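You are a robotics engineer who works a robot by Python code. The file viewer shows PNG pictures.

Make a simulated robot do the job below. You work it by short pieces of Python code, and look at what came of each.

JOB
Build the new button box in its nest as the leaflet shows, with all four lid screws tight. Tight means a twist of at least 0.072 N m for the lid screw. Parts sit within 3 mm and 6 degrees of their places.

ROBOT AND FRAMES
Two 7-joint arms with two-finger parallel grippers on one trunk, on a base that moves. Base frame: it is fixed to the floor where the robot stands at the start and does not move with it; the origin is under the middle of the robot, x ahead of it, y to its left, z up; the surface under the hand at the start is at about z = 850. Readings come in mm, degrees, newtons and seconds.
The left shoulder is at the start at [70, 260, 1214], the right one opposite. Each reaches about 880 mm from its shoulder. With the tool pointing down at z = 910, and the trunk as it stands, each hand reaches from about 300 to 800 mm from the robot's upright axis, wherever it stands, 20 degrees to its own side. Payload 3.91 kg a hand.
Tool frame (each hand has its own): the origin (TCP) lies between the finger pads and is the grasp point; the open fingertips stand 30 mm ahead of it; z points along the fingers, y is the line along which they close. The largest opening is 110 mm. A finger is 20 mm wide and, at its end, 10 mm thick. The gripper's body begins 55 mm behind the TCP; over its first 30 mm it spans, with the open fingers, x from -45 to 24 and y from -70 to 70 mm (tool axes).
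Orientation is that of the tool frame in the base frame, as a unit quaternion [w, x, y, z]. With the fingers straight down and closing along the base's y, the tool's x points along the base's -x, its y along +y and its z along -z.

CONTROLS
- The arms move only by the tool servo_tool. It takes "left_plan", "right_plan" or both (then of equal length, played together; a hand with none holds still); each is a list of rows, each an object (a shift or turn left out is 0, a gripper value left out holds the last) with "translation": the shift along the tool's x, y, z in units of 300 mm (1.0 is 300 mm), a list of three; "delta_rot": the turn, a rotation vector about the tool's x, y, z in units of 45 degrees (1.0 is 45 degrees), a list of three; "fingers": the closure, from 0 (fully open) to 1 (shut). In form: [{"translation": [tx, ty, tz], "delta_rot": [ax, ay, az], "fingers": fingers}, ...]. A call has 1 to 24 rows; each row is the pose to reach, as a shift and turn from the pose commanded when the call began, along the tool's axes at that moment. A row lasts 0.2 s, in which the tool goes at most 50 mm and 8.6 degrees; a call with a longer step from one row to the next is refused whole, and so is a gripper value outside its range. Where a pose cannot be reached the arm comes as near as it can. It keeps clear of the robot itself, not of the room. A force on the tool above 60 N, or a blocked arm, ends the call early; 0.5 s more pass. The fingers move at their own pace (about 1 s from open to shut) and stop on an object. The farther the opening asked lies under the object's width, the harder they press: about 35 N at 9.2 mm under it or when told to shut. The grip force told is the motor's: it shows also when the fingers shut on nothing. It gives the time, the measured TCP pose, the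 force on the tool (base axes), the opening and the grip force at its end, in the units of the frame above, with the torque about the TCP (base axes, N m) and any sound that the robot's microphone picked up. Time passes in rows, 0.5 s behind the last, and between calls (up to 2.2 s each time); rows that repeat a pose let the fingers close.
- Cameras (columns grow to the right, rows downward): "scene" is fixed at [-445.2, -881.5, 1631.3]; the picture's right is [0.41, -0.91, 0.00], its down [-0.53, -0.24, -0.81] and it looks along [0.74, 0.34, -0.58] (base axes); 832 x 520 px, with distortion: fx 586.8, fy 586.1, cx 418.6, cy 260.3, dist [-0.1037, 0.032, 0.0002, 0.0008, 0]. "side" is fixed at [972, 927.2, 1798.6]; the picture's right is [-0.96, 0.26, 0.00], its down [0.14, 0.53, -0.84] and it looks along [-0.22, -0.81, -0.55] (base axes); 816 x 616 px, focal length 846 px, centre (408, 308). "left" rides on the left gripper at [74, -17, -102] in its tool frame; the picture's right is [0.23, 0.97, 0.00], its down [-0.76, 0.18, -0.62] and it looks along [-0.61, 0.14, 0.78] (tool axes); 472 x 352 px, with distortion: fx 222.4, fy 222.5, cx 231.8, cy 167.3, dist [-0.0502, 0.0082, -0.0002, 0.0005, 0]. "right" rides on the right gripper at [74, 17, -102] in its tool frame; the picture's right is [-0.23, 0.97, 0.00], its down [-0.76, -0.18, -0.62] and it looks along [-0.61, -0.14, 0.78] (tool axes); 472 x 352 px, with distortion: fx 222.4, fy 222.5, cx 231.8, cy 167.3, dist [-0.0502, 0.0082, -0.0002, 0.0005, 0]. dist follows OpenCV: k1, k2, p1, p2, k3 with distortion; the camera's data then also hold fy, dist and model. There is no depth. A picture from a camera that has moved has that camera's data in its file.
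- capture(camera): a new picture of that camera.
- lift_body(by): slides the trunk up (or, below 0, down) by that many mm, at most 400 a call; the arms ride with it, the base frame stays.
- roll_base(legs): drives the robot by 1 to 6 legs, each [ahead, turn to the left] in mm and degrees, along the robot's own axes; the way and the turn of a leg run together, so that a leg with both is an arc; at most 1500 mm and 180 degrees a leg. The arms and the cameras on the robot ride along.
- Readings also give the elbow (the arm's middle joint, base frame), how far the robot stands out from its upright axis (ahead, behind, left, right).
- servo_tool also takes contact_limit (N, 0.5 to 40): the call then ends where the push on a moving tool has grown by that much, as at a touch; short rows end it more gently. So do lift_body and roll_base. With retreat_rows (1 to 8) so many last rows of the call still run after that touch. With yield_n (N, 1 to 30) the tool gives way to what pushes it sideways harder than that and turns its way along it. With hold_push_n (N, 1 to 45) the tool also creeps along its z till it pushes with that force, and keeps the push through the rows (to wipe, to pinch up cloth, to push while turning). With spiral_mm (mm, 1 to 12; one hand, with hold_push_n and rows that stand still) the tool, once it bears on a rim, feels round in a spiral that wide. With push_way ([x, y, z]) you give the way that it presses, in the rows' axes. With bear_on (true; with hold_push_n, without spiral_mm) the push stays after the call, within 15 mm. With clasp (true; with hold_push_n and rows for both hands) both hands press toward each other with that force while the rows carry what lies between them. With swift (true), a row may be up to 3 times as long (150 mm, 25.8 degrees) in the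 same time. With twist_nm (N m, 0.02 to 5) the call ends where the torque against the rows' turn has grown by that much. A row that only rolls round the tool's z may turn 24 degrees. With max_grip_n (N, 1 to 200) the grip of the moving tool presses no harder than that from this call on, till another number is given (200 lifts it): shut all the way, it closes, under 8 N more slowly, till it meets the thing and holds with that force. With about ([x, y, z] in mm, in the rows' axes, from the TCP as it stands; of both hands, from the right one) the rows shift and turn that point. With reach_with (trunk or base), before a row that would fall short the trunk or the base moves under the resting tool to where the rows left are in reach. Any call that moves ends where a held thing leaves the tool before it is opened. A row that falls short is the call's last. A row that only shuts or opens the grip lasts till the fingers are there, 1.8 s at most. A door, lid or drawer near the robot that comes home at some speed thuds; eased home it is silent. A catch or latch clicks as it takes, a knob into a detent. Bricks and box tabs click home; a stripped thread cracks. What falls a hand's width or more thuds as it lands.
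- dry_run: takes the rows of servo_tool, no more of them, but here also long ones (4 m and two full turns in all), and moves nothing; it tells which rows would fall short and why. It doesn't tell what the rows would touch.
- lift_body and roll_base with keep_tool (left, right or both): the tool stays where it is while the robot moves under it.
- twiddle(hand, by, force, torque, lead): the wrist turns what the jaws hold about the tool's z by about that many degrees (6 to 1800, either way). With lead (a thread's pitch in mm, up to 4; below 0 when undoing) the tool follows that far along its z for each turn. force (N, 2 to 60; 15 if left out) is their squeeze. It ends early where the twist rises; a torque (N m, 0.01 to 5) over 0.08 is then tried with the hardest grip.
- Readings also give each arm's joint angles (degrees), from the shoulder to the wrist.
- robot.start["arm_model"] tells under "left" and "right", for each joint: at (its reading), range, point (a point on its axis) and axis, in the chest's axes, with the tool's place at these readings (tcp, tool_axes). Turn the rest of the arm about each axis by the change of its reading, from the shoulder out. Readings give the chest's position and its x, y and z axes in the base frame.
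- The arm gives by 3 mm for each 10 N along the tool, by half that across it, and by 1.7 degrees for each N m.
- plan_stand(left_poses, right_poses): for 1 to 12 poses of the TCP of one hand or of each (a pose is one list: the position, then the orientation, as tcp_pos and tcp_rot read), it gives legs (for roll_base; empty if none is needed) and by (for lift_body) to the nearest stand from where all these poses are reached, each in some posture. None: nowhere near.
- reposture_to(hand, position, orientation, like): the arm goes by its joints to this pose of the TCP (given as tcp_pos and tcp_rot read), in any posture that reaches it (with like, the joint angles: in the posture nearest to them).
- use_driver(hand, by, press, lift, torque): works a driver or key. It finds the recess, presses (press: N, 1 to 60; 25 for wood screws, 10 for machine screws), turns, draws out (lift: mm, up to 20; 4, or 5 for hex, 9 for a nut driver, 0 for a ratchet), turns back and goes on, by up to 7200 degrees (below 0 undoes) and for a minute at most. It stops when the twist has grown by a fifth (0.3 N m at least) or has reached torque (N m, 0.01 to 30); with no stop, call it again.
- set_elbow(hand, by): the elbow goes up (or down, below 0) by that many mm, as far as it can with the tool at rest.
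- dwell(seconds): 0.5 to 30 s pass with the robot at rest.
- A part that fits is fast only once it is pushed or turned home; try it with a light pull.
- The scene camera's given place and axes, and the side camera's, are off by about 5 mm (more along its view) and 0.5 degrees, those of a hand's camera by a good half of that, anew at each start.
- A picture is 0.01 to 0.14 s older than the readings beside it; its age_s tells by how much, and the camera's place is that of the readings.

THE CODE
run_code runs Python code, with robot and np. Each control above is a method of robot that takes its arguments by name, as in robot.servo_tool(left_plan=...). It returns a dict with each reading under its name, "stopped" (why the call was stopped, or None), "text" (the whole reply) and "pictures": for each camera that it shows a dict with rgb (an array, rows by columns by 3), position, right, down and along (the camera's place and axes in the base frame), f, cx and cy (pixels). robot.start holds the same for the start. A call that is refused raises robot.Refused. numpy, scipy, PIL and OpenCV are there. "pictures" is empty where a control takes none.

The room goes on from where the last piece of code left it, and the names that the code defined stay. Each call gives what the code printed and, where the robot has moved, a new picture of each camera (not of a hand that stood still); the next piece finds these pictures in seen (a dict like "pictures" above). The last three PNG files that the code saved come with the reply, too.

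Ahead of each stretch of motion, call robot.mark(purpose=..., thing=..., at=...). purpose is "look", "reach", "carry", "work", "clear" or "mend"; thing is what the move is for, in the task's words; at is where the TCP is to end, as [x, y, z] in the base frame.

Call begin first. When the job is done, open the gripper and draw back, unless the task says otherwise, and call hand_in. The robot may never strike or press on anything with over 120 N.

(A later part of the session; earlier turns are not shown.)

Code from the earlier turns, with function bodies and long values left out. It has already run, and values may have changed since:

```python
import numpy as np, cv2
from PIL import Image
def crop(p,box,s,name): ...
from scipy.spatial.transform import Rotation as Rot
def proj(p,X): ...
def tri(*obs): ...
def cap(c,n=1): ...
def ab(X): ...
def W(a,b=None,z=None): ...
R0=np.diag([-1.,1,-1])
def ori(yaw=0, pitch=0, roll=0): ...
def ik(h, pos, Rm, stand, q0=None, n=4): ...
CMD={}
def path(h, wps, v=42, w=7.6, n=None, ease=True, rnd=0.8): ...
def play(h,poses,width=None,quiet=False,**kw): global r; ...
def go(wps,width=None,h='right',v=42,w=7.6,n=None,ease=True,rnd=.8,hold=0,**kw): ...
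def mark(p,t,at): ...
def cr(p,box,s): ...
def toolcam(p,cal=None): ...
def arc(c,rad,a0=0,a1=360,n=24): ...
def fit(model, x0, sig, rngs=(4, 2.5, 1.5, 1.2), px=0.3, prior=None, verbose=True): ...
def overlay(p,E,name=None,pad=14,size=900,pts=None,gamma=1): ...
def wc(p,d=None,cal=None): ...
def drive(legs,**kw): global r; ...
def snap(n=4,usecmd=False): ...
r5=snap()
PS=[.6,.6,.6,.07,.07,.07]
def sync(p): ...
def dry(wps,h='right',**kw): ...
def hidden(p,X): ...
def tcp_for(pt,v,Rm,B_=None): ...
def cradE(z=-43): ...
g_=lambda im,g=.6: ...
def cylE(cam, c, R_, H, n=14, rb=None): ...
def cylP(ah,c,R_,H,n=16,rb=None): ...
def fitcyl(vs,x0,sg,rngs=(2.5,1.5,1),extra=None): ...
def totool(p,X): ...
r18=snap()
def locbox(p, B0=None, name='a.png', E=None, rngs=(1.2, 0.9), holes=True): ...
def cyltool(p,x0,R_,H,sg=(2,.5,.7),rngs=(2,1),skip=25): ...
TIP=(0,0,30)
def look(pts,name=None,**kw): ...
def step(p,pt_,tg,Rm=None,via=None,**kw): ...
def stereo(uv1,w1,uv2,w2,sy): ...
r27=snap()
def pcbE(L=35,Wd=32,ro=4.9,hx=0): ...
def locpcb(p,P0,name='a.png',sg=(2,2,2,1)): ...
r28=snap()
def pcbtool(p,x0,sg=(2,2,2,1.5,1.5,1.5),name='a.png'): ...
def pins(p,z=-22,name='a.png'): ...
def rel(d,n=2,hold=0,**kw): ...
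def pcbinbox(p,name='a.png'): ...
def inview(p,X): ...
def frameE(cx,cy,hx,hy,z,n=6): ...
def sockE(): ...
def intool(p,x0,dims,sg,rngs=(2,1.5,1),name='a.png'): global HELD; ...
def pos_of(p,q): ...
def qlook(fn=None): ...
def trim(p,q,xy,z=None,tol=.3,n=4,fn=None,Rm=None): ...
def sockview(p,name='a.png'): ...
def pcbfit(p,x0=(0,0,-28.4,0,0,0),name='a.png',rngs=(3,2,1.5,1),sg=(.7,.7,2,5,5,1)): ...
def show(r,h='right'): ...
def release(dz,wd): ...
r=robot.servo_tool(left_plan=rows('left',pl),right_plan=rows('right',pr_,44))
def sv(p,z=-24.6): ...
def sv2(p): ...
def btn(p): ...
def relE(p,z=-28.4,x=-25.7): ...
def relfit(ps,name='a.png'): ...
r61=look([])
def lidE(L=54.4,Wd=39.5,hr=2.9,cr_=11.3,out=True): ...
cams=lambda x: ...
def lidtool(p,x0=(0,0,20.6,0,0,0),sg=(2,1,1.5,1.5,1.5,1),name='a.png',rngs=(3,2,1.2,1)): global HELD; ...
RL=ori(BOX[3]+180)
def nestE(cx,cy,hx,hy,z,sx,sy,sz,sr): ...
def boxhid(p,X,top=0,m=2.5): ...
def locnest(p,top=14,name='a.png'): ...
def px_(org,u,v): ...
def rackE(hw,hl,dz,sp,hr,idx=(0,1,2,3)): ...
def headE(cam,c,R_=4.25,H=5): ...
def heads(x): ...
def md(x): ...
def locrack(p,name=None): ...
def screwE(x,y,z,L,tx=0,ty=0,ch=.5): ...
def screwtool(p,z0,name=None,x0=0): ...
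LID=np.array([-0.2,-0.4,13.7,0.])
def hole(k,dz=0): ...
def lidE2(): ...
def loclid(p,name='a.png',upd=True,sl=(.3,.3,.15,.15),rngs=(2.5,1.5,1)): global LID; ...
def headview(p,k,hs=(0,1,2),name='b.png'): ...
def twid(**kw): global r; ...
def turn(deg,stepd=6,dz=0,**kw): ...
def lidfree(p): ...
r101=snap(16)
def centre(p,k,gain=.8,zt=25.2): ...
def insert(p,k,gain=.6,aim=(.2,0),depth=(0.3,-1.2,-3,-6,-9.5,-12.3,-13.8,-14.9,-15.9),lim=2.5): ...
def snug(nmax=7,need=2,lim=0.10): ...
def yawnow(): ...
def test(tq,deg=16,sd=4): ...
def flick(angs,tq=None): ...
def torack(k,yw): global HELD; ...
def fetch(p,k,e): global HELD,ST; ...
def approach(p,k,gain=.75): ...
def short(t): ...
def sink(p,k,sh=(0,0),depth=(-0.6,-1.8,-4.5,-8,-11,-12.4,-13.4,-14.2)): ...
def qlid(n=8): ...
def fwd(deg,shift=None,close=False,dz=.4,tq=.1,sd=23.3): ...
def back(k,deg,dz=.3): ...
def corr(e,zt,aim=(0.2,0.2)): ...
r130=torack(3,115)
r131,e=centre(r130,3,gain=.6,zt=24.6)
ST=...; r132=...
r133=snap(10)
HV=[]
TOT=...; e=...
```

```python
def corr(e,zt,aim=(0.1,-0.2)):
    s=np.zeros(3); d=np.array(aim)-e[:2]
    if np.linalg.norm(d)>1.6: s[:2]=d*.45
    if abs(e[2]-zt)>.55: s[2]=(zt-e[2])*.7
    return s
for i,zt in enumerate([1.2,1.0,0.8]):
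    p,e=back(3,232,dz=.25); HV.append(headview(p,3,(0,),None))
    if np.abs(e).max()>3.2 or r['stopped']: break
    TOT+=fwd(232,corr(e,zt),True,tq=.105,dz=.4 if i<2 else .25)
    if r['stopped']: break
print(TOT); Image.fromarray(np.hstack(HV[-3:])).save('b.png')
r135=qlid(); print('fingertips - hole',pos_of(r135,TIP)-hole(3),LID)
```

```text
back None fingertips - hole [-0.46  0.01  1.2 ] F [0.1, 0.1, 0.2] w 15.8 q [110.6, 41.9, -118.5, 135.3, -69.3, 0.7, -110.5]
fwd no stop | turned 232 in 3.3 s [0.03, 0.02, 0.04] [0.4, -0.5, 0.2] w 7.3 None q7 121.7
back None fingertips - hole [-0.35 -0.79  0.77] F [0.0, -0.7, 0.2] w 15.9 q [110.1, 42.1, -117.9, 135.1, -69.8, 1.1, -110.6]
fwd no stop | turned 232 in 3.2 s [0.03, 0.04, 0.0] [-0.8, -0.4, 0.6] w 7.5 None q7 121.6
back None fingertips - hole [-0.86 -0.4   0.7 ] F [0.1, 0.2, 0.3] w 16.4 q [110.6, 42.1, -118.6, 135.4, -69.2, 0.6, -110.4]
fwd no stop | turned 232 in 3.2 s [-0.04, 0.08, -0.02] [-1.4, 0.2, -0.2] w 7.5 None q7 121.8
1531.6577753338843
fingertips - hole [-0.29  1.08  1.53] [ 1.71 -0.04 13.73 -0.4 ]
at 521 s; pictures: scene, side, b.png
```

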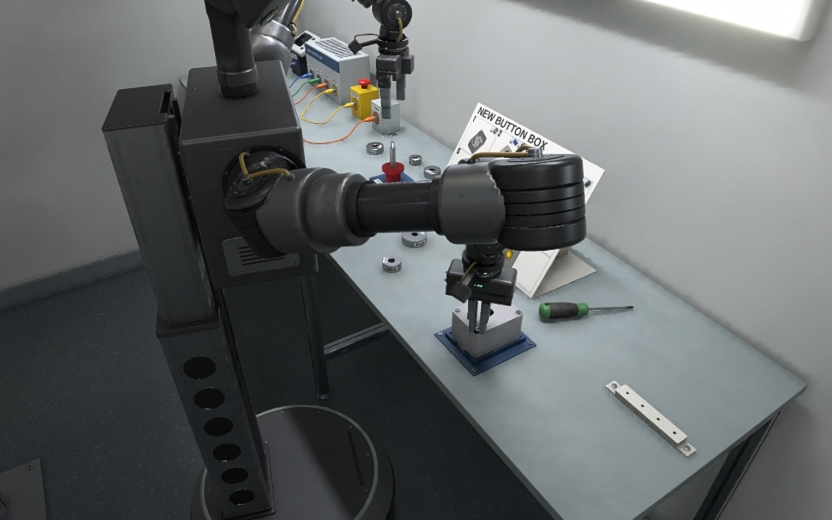

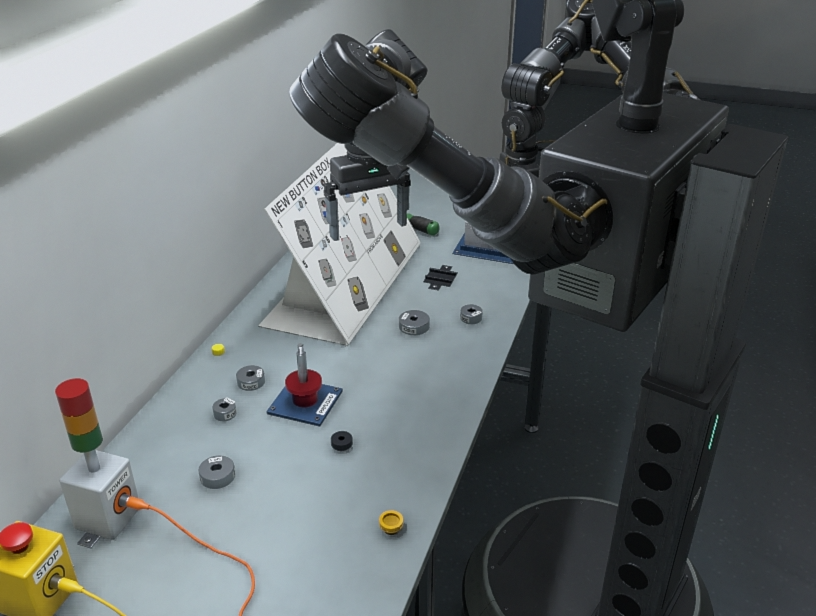

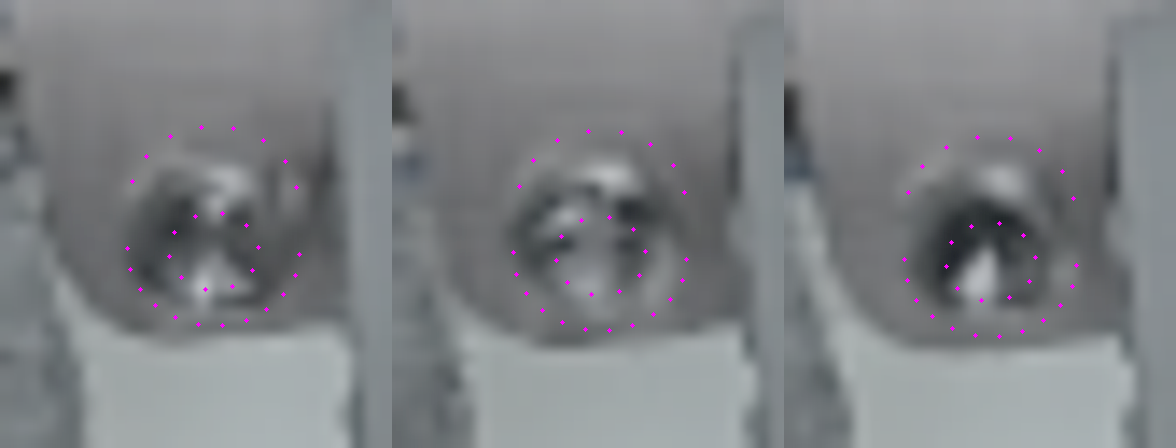

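```python
p,e=back(3,184,dz=0); print(LID); headview(p,3,(None,-2,-1))
if np.abs(e).max()<3.2:
    TOT+=fwd(160,corr(e,.6),True,tq=.1,dz=.1)
r136=qlid(); print('fingertips - hole',pos_of(r136,TIP)-hole(3),LID)
```

```text
back None fingertips - hole [-1.46 -0.56  1.72] F [0.7, -0.3, 0.5] w 16.1 q [110.8, 41.9, -118.8, 135.3, -69.2, 1.0, -62.7]
[ 1.17  0.31 13.73 -0.55]
fwd stopped in row 6 (right hand): the torque grew by the amount | turned 45 in 1.6 s [0.03, 0.03, -0.02] [0.1, -0.3, 0.9] w 7.9 None q7 -17.7
fingertips - hole [-1.29  0.23  0.96] [ 0.89  0.7  13.73 -0.12]
at 525 s; pictures: scene, right, side, b.png
```

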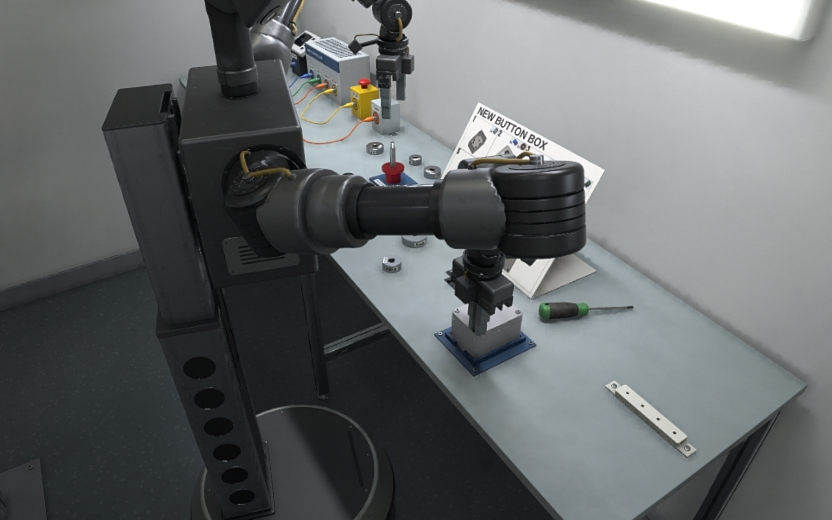

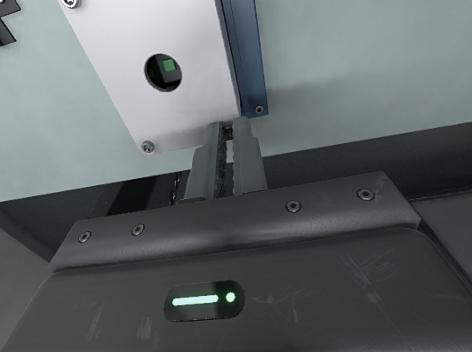

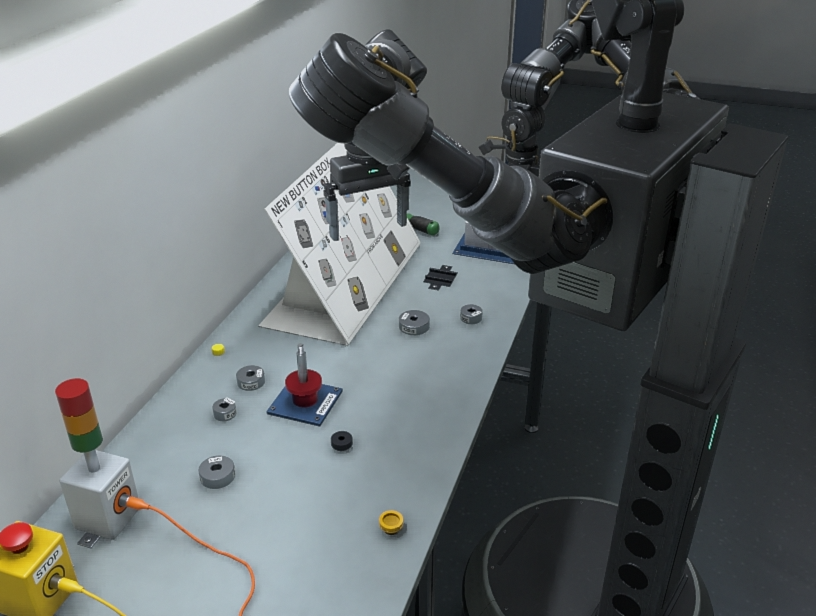

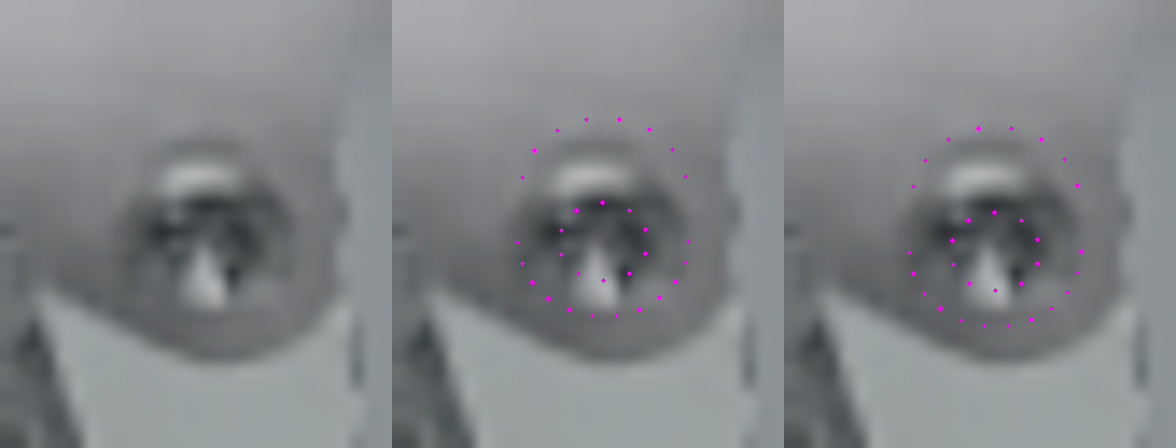

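```python
flick([20,42,64,78,82])
if r['right_torque'][2]<.09: snug(nmax=3,need=1,lim=.09)
r137=qlid(); print('fingertips - hole',pos_of(r137,TIP)-hole(3),LID, r['right_joint angles'])
```

```text
ask None -> no stop | turned 82.2 in 1.5 s [-0.05, 0.04, 0.02] [-1.5, -0.7, 1.1] 7.2 None q7 64.5
527.1 [-0.02, 0.06, 0.1] [-0.1, 0.6, -0.1] 7.5 None
fingertips - hole [-0.2   1.41  0.99] [ 0.95  0.38 13.72 -0.34] [111.0, 41.7, -119.2, 135.0, -68.7, 1.2, 72.2]
at 527 s; pictures: scene, right, side
```

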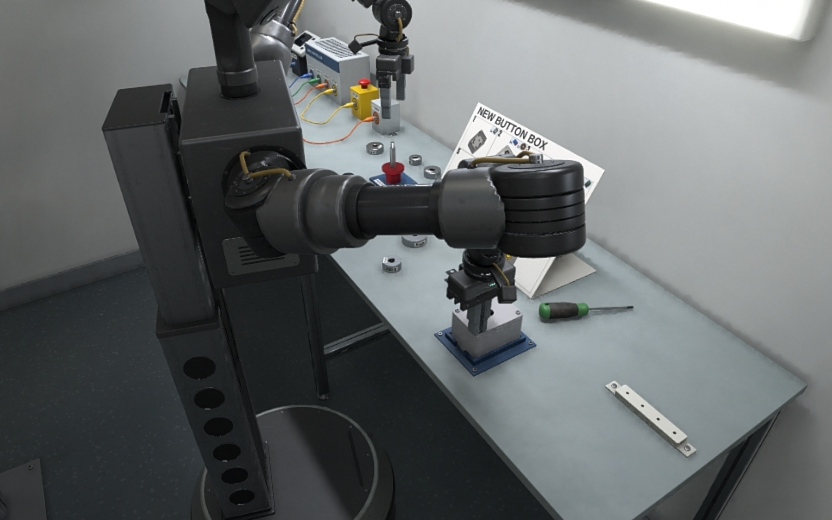

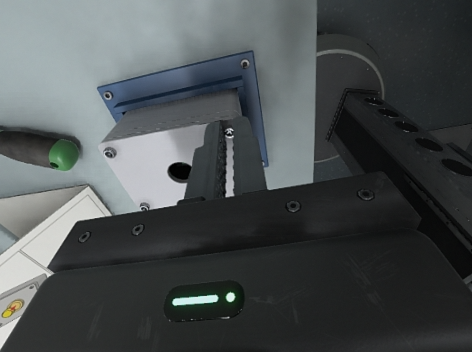

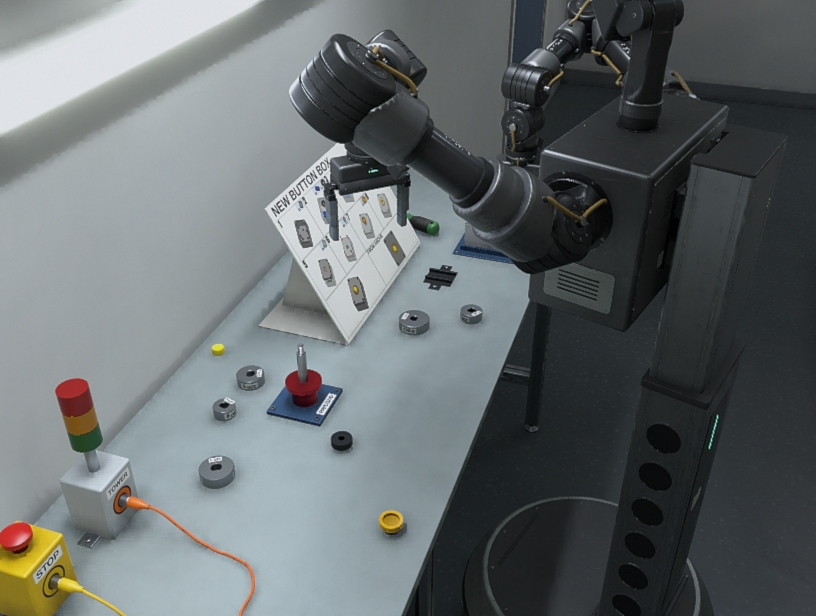

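```python
ims=[]
for nm in ['r4','r5','r18','r27','r28','r62']:
    p=globals()[nm]; c=wc(p) if 'pose' in p else p; X=W(588,527,868); uv=proj(c,X); dist=np.linalg.norm(X-np.array(c['position'])); print(nm,uv,dist)
    u,v=uv.astype(int); 
    if 0<u<472 and 0<v<352: ims.append(g_(cr(p,(u-24,v-24,u+24,v+24),8),.7))
d_=cap('side',10); u,v=proj(d_,W(588,527,868)).astype(int); ims.append(g_(cr(d_,(u-24,v-24,u+24,v+24),8),.7))
u,v=proj(d_,W(1047,229,858)).astype(int); ims.append(g_(cr(d_,(u-24,v-24,u+24,v+24),8),.7))
while len(ims)%4: ims.append(ims[-1]*0)
Image.fromarray(np.vstack([np.hstack(ims[i:i+4]) for i in range(0,len(ims),4)])).save('a.png')
Image.fromarray(np.hstack([cr(r61,(0,190,130,320),5),cr(r101,(0,190,130,320),5)])).save('b.png')
```

```text
r4 [308.72 119.89] 503.1358516108261
r5 [214.88  17.79] 416.8828805401004
r18 [335.51 170.87] 439.5711844013559
r27 [387.65  92.56] 222.56094089742922
r28 [425.97 118.12] 189.8473197773695
r62 [243.51 241.84] 490.91233359050204
at 527 s; pictures: a.png, b.png
```

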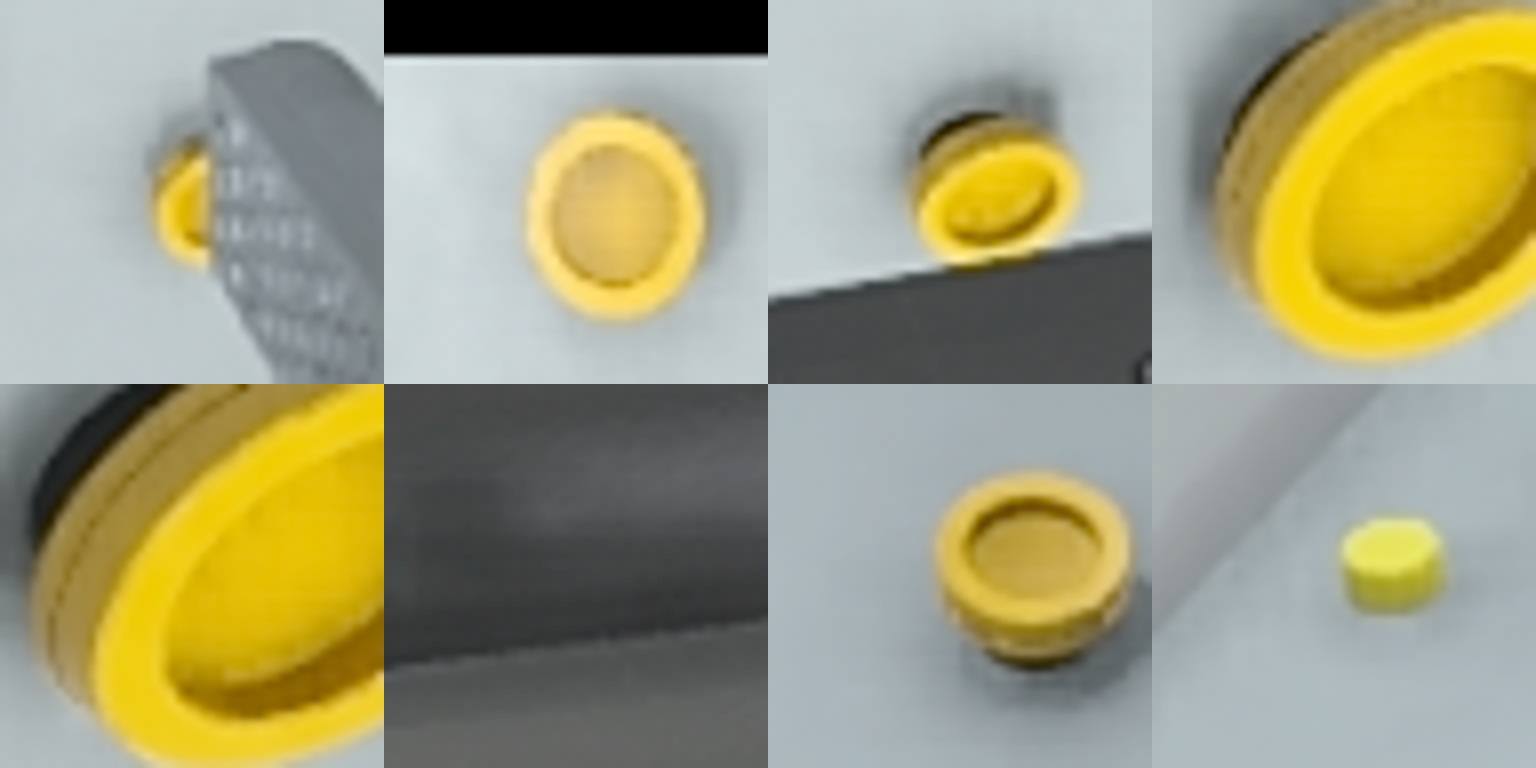

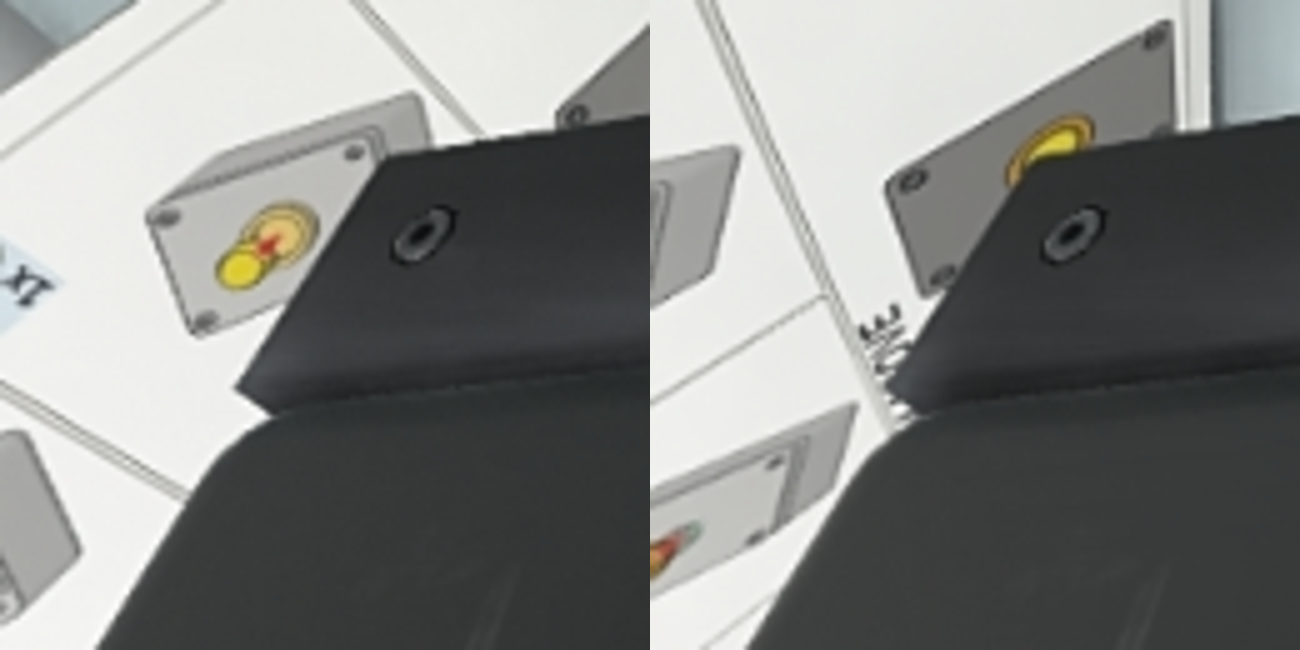

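```python
vs=[r18,r5,r28,r27]
def colE(an,c,Ro,Ri,Hy,Rs,Ht,stem=True):
    c=np.array(c); E=[arc(c,Ro-.3,n=28),arc(c,Ri,n=24),arc(c-[0,0,Hy],Ro,an-70,an+70,14)]
    if stem: E+=[arc(c-[0,0,Ht],Rs,an-25,an+25,7)]
    return np.vstack(E)
def azim(cam,c): d=np.array(cam['position'])-c; return np.degrees(np.arctan2(d[1],d[0]))
X,e=tri((wc(r5),np.array([214-24+(616-384)/8-.5,17-24+216/8-.5])),(wc(r18),np.array([335-24+(1000-768)/8-.5,170-24+203/8-.5])),(wc(r27),np.array([387-24+(1435-1152)/8-.5,92-24+187/8-.5]))); print(ab(X),e)
AN=[azim(wc(p),X) for p in vs]
def md(x):
    cs=[wc(p,x[7+6*i:13+6*i]) for i,p in enumerate(vs[:-1])]+[wc(vs[-1])]
    return [(c,colE(an,W(*x[:3]),x[3],x[4],x[5],10.8,x[6],stem=(i!=1))[:(52 if i==1 else None)]) for i,(c,an) in enumerate(zip(cs,AN))]
x=fit(md,np.r_[ab(X),16.5,11.5,9,ab(X)[2]-851,np.zeros(18)],np.r_[3,3,3,2,2,2,3,np.array(PS*3)*1.7],rngs=(3,2,1.2,1))
CO=x[:7].copy()
Image.fromarray(np.hstack([cv2.resize(overlay(c,E,size=600,pad=6),(400,400)) for c,E in md(x)])).save('a.png')
q0=r['right_joint angles']
for hd in (60,65,70): print(hd,ik('right',W(CO[0],CO[1],900),ori(91+hd+14.6),(317,-3,hd,1214),q0,1))
for hd in (35,42,50,58): print('cap',hd,ik('right',W(1047,229,886),ori(91+hd+14.6),(317,-3,hd,1214),q0,1),ik('right',W(1047,229,886),ori(91+hd+14.6),(317+50*np.cos(np.radians(hd)),-3+50*np.sin(np.radians(hd)),hd,1214),q0,1))
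```

```text
[581.98 526.43 871.08] [0.07, 0.13, 0.18]
fit [582.01 527.1  872.06  17.61  12.3    8.29  20.43  -0.28   0.69   0.31   0.01   0.01  -0.01  -0.03   0.14   0.18   0.01   0.     0.     0.13   0.08  -0.68
  -0.01  -0.06  -0.  ] +- [0.5  0.52 0.85 0.09 0.07 0.11 0.19 0.6  0.8  0.78 0.1  0.11 0.11 0.65 0.61 0.94 0.1  0.1  0.12 0.25 0.35 0.48 0.11 0.11 0.11] n 262 / 271 med px 0.11
60 (0.0, array([  96.,  -16., -123.,   51.,  -65.,   25.,   56.]))
65 (0.0, array([  97.,   -7., -120.,   62.,  -65.,   20.,   56.]))
70 (0.0, array([  98.,    1., -120.,   72.,  -64.,   17.,   56.]))
cap 35 (18.6, array([  89.,   -2., -144.,   23.,  -58.,   47.,   25.])) (0.0, array([  93.,    7., -127.,   42.,  -66.,   28.,   24.]))
cap 42 (0.0, array([  91.,    9., -139.,   32.,  -60.,   41.,   17.])) (0.0, array([  95.,   23., -122.,   59.,  -66.,   19.,   23.]))
cap 50 (0.0, array([  94.,   29., -123.,   50.,  -67.,   22.,    9.])) (0.0, array([  97.,   38., -120.,   71.,  -67.,   13.,   19.]))
cap 58 (0.0, array([  96.,   45., -120.,   64.,  -68.,   15.,    6.])) (0.0, array([  98.,   53., -119.,   80.,  -68.,    8.,   12.]))
at 527 s; pictures: a.png
```

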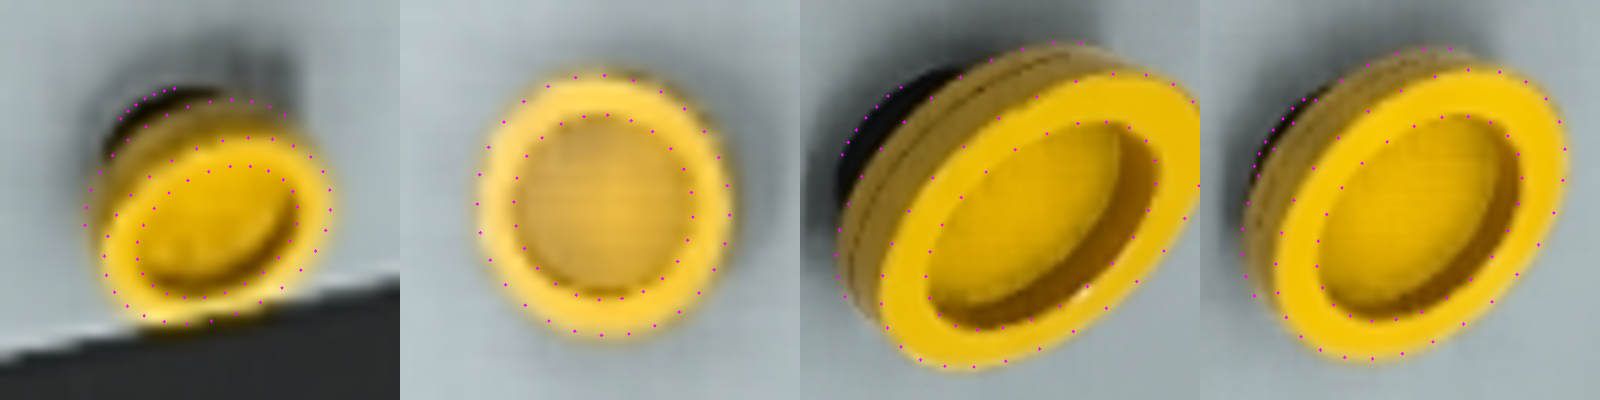

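```python
sync(r137); p0,Rm=CMD['right']; a0=ab(p0); HELD=None
mark('clear','lid screw 4',(690,-320,1030))
play('right',[(p0,Rm)]*1,20,quiet=True); assert r['right_gripper_width']>14
go([(a0+[0,0,25],ori(91.3)),((690,-320,1030),None)],width=56,v=36)
r138=snap(10); loclid(r138,name=None,sl=(.6,.6,.15,.3)); crop(r138,(110,0,360,160),4,'b.png')
mark('reach','yellow collar',(CO[0],CO[1],894.5))
drive([[0,80]])
RC=ori(yawnow())
wps=[((CO[0]+25,CO[1]-45,985),RC),((CO[0],CO[1],950),None),((CO[0],CO[1],918),None)]
print([ab(p[0]).round() for p in path('right',wps,40)])
if dry(wps): go(wps,v=40)
r139=snap(8)
def fitcol(p,x0,sg=(3,3,.8,.3,.3,.3),name='a.png'):
    c=wc(p); an=azim(c,W(*x0[:3])); f=lambda x:colE(an,W(*x[:3]),x[3],x[4],x[5],10.8,20.4,False); m=~hidden(p,f(x0)[:,0])
    x=fit(lambda x:[(c,f(x)[m])],x0,sg,rngs=(4,2.5,1.2,1)); overlay(c,f(x)[m],name,size=700); return x
C1=fitcol(r139,np.r_[CO[:2],871.5,CO[3:6]])
```

```text
t 529.2 stop None | ab [ 694.41 -321.19 1029.2 ] ypr [91.05 -0.11 -0.2 ] F [-0.2   0.11 -0.3 ] T [-0.03 -0.01  0.  ] w 56.2 g 0.0
   read-cmd [ 4.41 -1.19 -0.8 ] q [118.7, 31.2, -113.7, 124.1, -69.8, 15.6, 75.0]
    right joints allow a turn about the tool's z of : [90.0, -250.0]
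fit [ 0.78  0.54 -0.55  0.   -0.    0.07  0.87  0.13 13.74 -0.6 ] +- [0.25 0.24 0.34 0.06 0.06 0.11 0.19 0.22 0.15 0.18] n 98 / 128 med px 0.10
tool ypr in box [89.76 -0.12 -0.1 ]
t 533.2 stop None | ab [ 686.41  322.05 1029.9 ] ypr [172.8   -0.11  -0.04] F [-0.3  -0.09  0.7 ] T [0.02 0.   0.  ] w 56.2 g 0.0
   chest [ 318.86   -3.31 1212.2 ] heading 67.21 left [ 209.36  456.43 1159.8 ]
[array([ 678.,  339., 1025.]), array([ 661.,  374., 1015.]), array([ 644.,  408., 1006.]), array([626., 443., 996.]), array([609., 477., 984.]), array([593., 507., 965.]), array([582., 526., 937.]), array([582., 527., 918.])]
every row is in reach
t 535.3 stop None | ab [582.06 530.37 913.1 ] ypr [172.8   -0.15   0.07] F [-0.07 -0.78  0.4 ] T [ 0.02  0.06 -0.05] w 56.2 g 0.1
   read-cmd [ 0.04  3.27 -4.9 ] q [99.9, -3.9, -121.3, 67.0, -63.7, 21.1, 57.5]
    right joints allow a turn about the tool's z of : [120.0, -250.0]
fit [583.02 527.67 871.49  17.73  12.36   8.04] +- [0.36 0.14 0.74 0.1  0.08 0.23] n 66 / 66 med px 0.19
a.png origin [194  81] scale 9
at 535 s; pictures: scene, right, left, side, b.png, a.png
```

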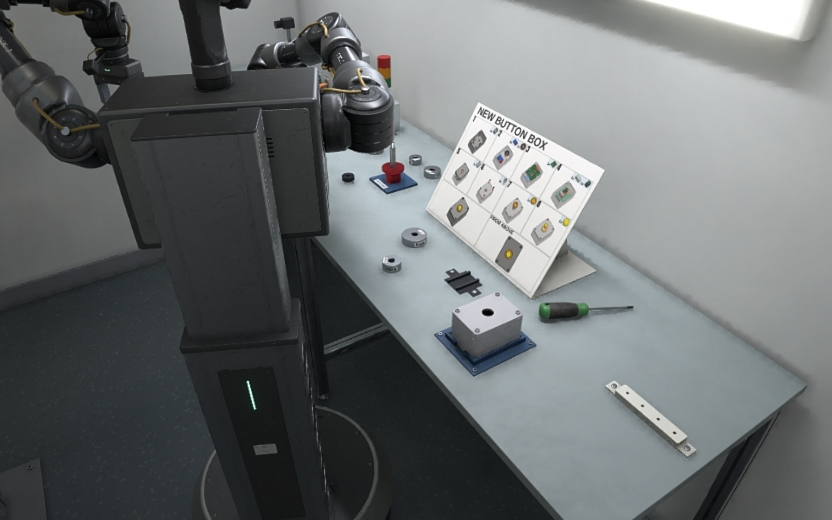

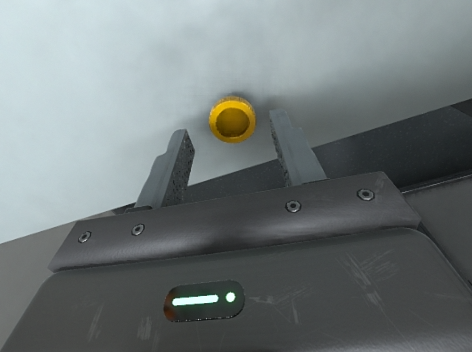

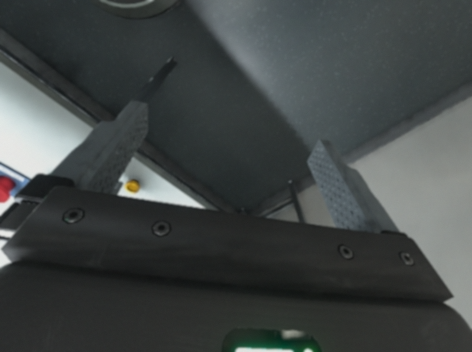

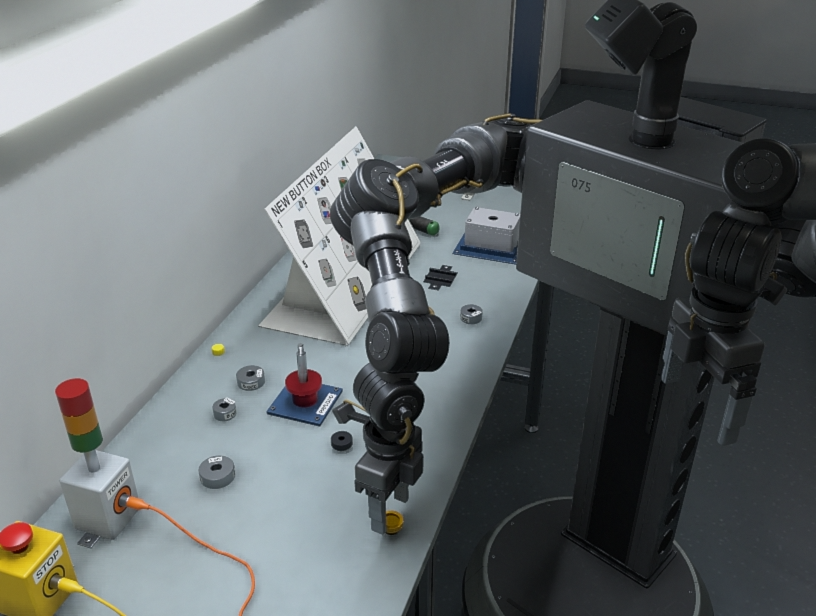

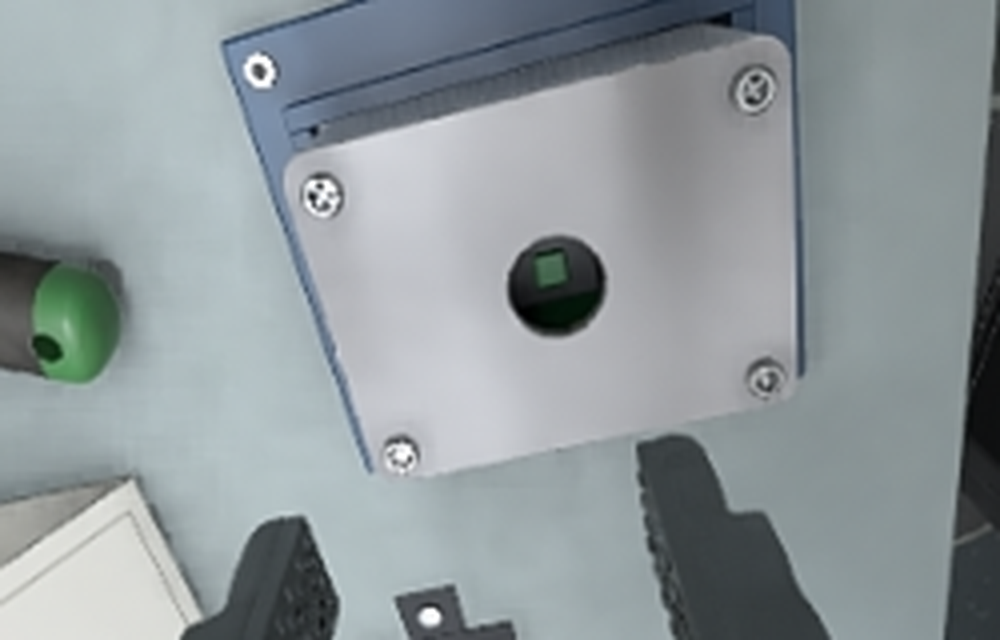

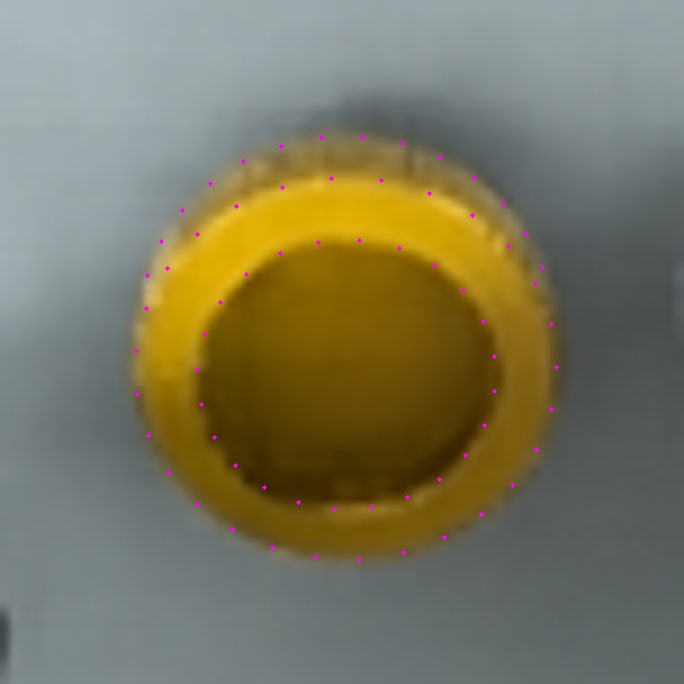

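```python
sync(r139); tgp=np.array([C1[0],C1[1],895.0])
go([(tgp,RC)],width=46,n=3,quiet=True)
r140=snap(8); C2=fitcol(r140,C1,sg=(2,2,.8,.03,.03,.03),name=None); e=totool(r140,W(*C2[:3])); print('collar top in tool',e)
if np.abs(e[:2]).max()<2 and 22<e[2]<25.2:
    play('right',[CMD['right']]*2,0,max_grip_n=30)
    r141=snap(8); C3=fitcol(r141,C2,sg=(2,2,.8,.03,.03,.03)); CT=totool(r141,W(*C3[:3])); print('collar top in tool',CT)
    d_=cap('side',8); u,v=proj(d_,W(583,527,875)).astype(int); crop(d_,(u-40,v-45,u+40,v+35),10,'b.png')
```

```text
fit [582.35 527.37 871.38  17.74  12.35   8.04] +- [0.16 0.08 0.32 0.03 0.03 0.03] n 65 / 66 med px 0.18
collar top in tool [-0.88 -1.52 27.06]
at 536 s; pictures: scene, right, side
```

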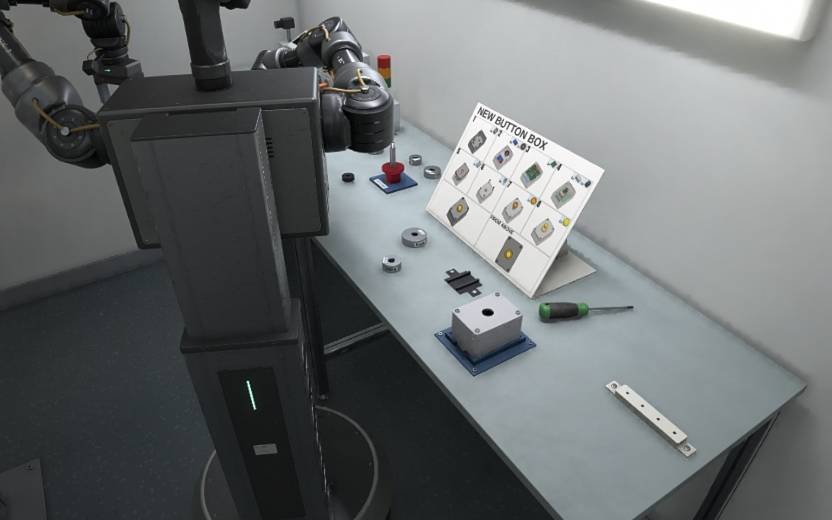

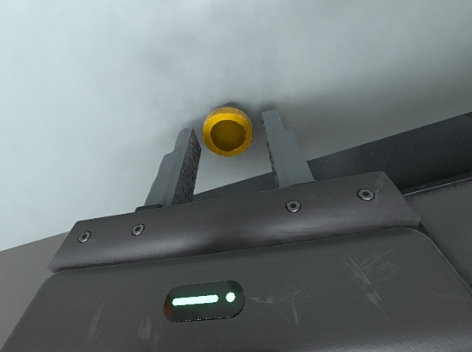

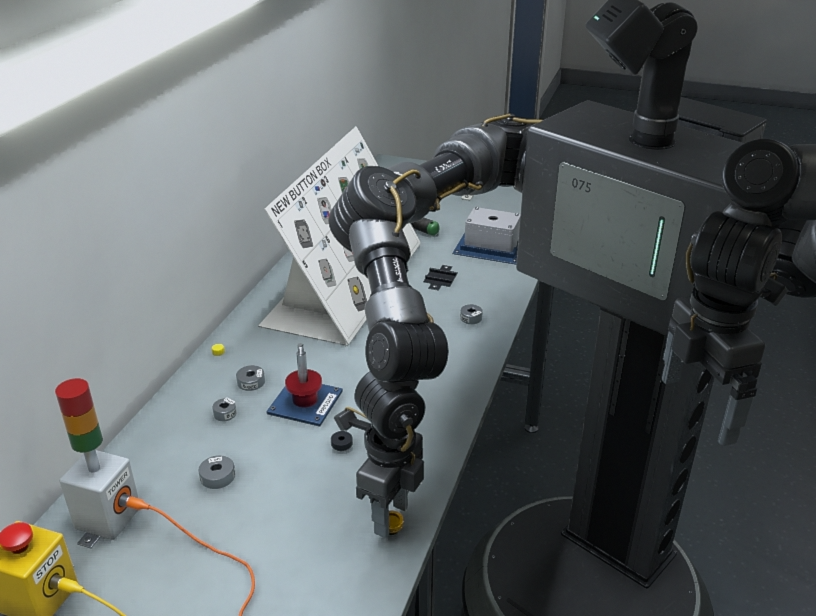

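```python
sync(r140); p0,Rm=CMD['right']; p1=p0+Rm@np.array([e[0]*.5,e[1]*.6,e[2]-23.6])
play('right',[(p1,Rm)]*3,[None,None,0],max_grip_n=30)
r141=snap(8); C3=fitcol(r141,C2,sg=(2,2,.8,.03,.03,.03)); CT=totool(r141,W(*C3[:3])); print('collar top in tool',CT)
d_=cap('side',8); u,v=proj(d_,W(583,527,875)).astype(int); crop(d_,(u-40,v-45,u+40,v+35),10,'b.png')
```

```text
t 537.8 stop None | ab [580.72 525.65 892.8 ] ypr [172.8   -0.15   0.07] F [-0.04  0.58  1.2 ] T [-0.02 -0.04  0.03] w 34.0 g 26.8
   read-cmd [-1.94 -1.05 -2.18] q [97.8, -3.7, -121.6, 67.2, -62.8, 19.1, 57.8]
    left_mean force : [-0.28, 0.17, -0.27]
    right_mean force : [-0.1, 0.11, 0.05]
    right joints allow a turn about the tool's z of : [120.0, -240.0]
fit [581.08 525.73 870.82  17.74  12.33   8.04] +- [0.17 0.09 0.34 0.03 0.03 0.03] n 53 / 55 med px 0.21
a.png origin [192  94] scale 8
collar top in tool [-0.11 -0.05 22.21]
at 538 s; pictures: scene, right, side, a.png, b.png
```

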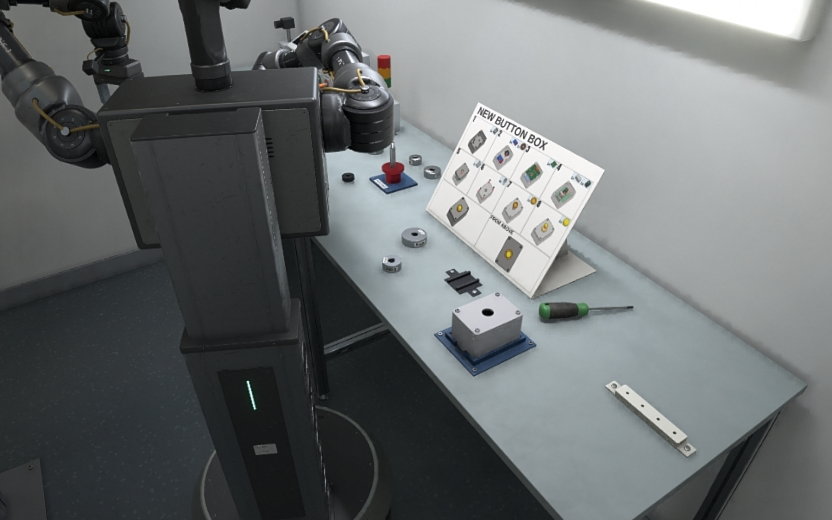

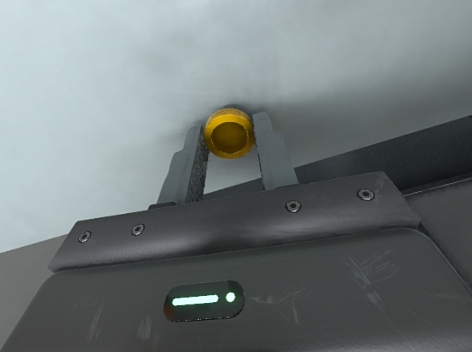

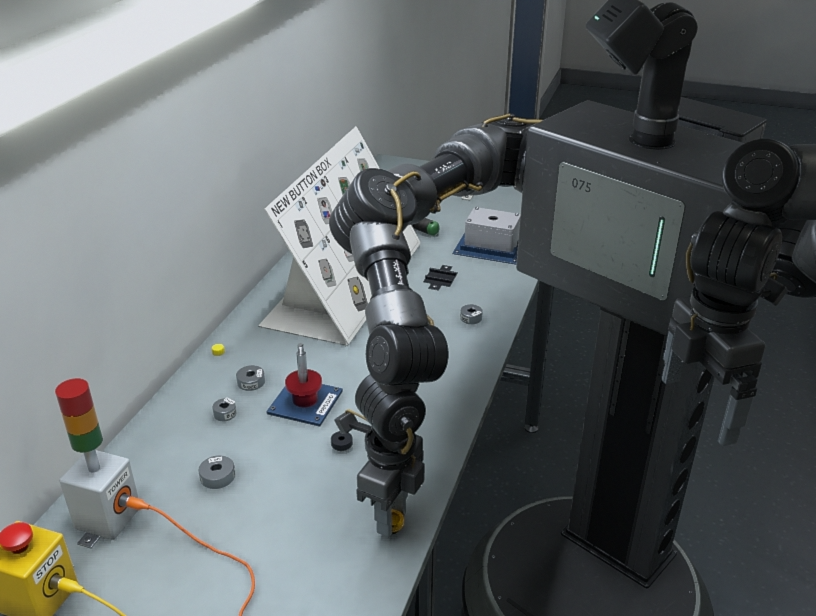

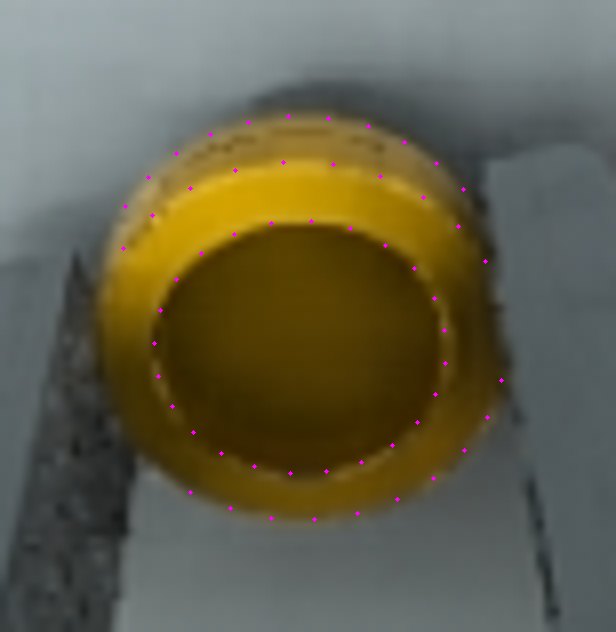

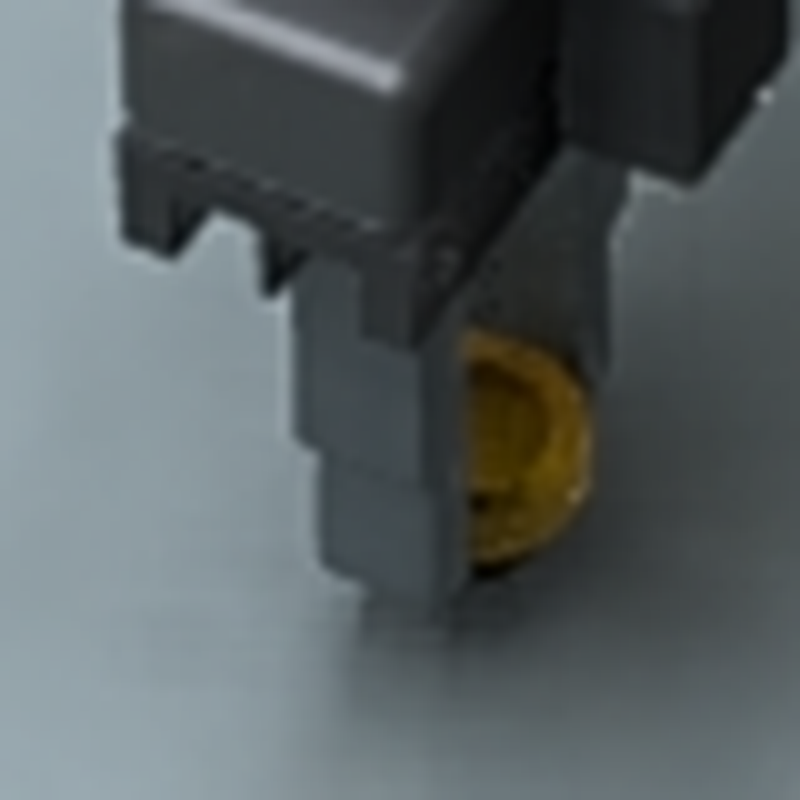

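```python
sync(r141); a0=ab(CMD['right'][0]); CB=CT+[0,0,20.4]
def cen(dz=0): return LID[:3]+[0,0,dz]
mark('carry','yellow collar',tcp_for(CT,cen(8.2),ori(91.3)))
go([(a0+[0,0,28],RC),((612,470,995),None),((686,322,1040),None)],v=40); assert r['right_gripper_width']>33
drive([[0,-80]])
RB=ori(yawnow()); tg=tcp_for(CB,cen(9),RB)
go([(tg,RB)],v=32)
HELD=((-16,-16,22),(16,16,31))
def coltool(p,x0,name='b.png'):
    c=toolcam(p); E=colE(180-13,(0,0,0),C3[3],C3[4],C3[5],10.8,20.4,False); Rm=lambda x:Rot.from_rotvec(np.radians([x[3],x[4],0])).as_matrix()@R0
    global HELD; H_=HELD; HELD=None; q=dict(p); q['pose']=(np.zeros(3),np.eye(3)); q['w']=p['w']+2; E=E[~hidden(q,(E@R0.T+x0[:3])[:,0])]; HELD=H_
    x=fit(lambda x:[(c,E@Rm(x).T+x[:3])],np.r_[x0[:3],0,0],[1,.5,.5,.3,3],rngs=(2,1.2,1))
    if name: overlay(c,E@Rm(x).T+x[:3],name,size=600)
    return x
print(coltool(r141,CT,None))
r142=snap(10); coltool(r142,CT); loclid(r142); print('stem end - hole',pos_of(r142,CB)-cen())
```

```text
t 540.1 stop None | ab [ 685.99  320.05 1043.1 ] ypr [172.7    0.34  -0.24] F [-0.27  0.91 -1.  ] T [ 0.01 -0.    0.03] w 34.0 g 27.5
   read-cmd [-0.01 -1.95  3.1 ] q [119.8, 32.2, -111.7, 124.6, -71.2, 17.6, 75.0]
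    right joints allow a turn about the tool's z of : [90.0, -240.0]
t 544.6 stop None | ab [ 703.44 -305.84 1042.9 ] ypr [93.41  0.3  -0.17] F [-0.3  -0.09 -1.4 ] T [-0.   -0.03  0.04] w 34.0 g 27.7
   chest [ 319.07   -1.69 1211.  ] heading -12.15 left [ 749.05  189.02 1158.3 ]
t 546.4 stop stopped in row 6 (right hand): the force on the tool passed its limit at 87 N (the readings are from after the stop); the commanded pose is now the measured one | ab [ 363.8  -668.54 -951.2 ] ypr [93.57  0.74 -0.55] F [-2.56  2.51 -4.7 ] T [-0.17 -0.04  0.04] w 34.0 g 27.0
   read-cmd [0. 0. 0.] q [109.0, 34.7, -116.9, 126.4, -67.4, 3.1, 73.0]
    right joints allow a turn about the tool's z of : [100.0, -240.0]
    stops so far : 1, the hardest at 87 N
    stopped in row 6 (right hand) : the force on the tool passed its limit at 87 N (the readings are from after the stop); the commanded pose is now the measured one
fit [-0.23 -0.05 22.49 -0.06 -0.28] +- [0.16 0.08 0.32 0.27 0.47] n 57 / 58 med px 0.19
[-0.23 -0.05 22.49 -0.06 -0.28]
fit [-1.7  -0.14 21.79 -0.02  2.99] +- [0.24 0.11 0.41 0.29 0.64] n 31 / 58 med px 0.36
b.png origin [189  96] scale 7
fit [ 0.    0.    0.    0.    0.    0.    0.87  0.13 13.74 -0.6 ] +- [1.5  1.5  0.8  0.06 0.06 0.15 0.3  0.3  0.15 0.15] n 0 / 186 med px nan
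Traceback (most recent call last):
  File "code170", line 17, in <module>
    r142=snap(10); coltool(r142,CT); loclid(r142); print('stem end - hole',pos_of(r142,CB)-cen())
                                     ~~~~~~^^^^^^
  File "code114", line 15, in loclid
    if name: overlay(wc(p),np.vstack([En,wl(L0,x[6:])]),name,size=1000,gamma=.8)
             ~~~~~~~^^^^^^^^^^^^^^^^^^^^^^^^^^^^^^^^^^^^^^^^^^^^^^^^^^^^^^^^^^^^
  File "code15", line 46, in overlay
    s=max(1,int(size/max(hi-lo))); im=cr(p,(*lo,*hi),s).copy()
                                      ~~^^^^^^^^^^^^^^^
  File "code13", line 6, in cr
    im=Image.fromarray(p['rgb']).crop(box); return np.array(im.resize((int(im.width*s),int(im.height*s)),Image.BICUBIC))
ValueError: Coordinate 'lower' is less than 'upper'
at 546 s; hardest force stop 87 N; pictures: scene, right, left, side, b.png
```

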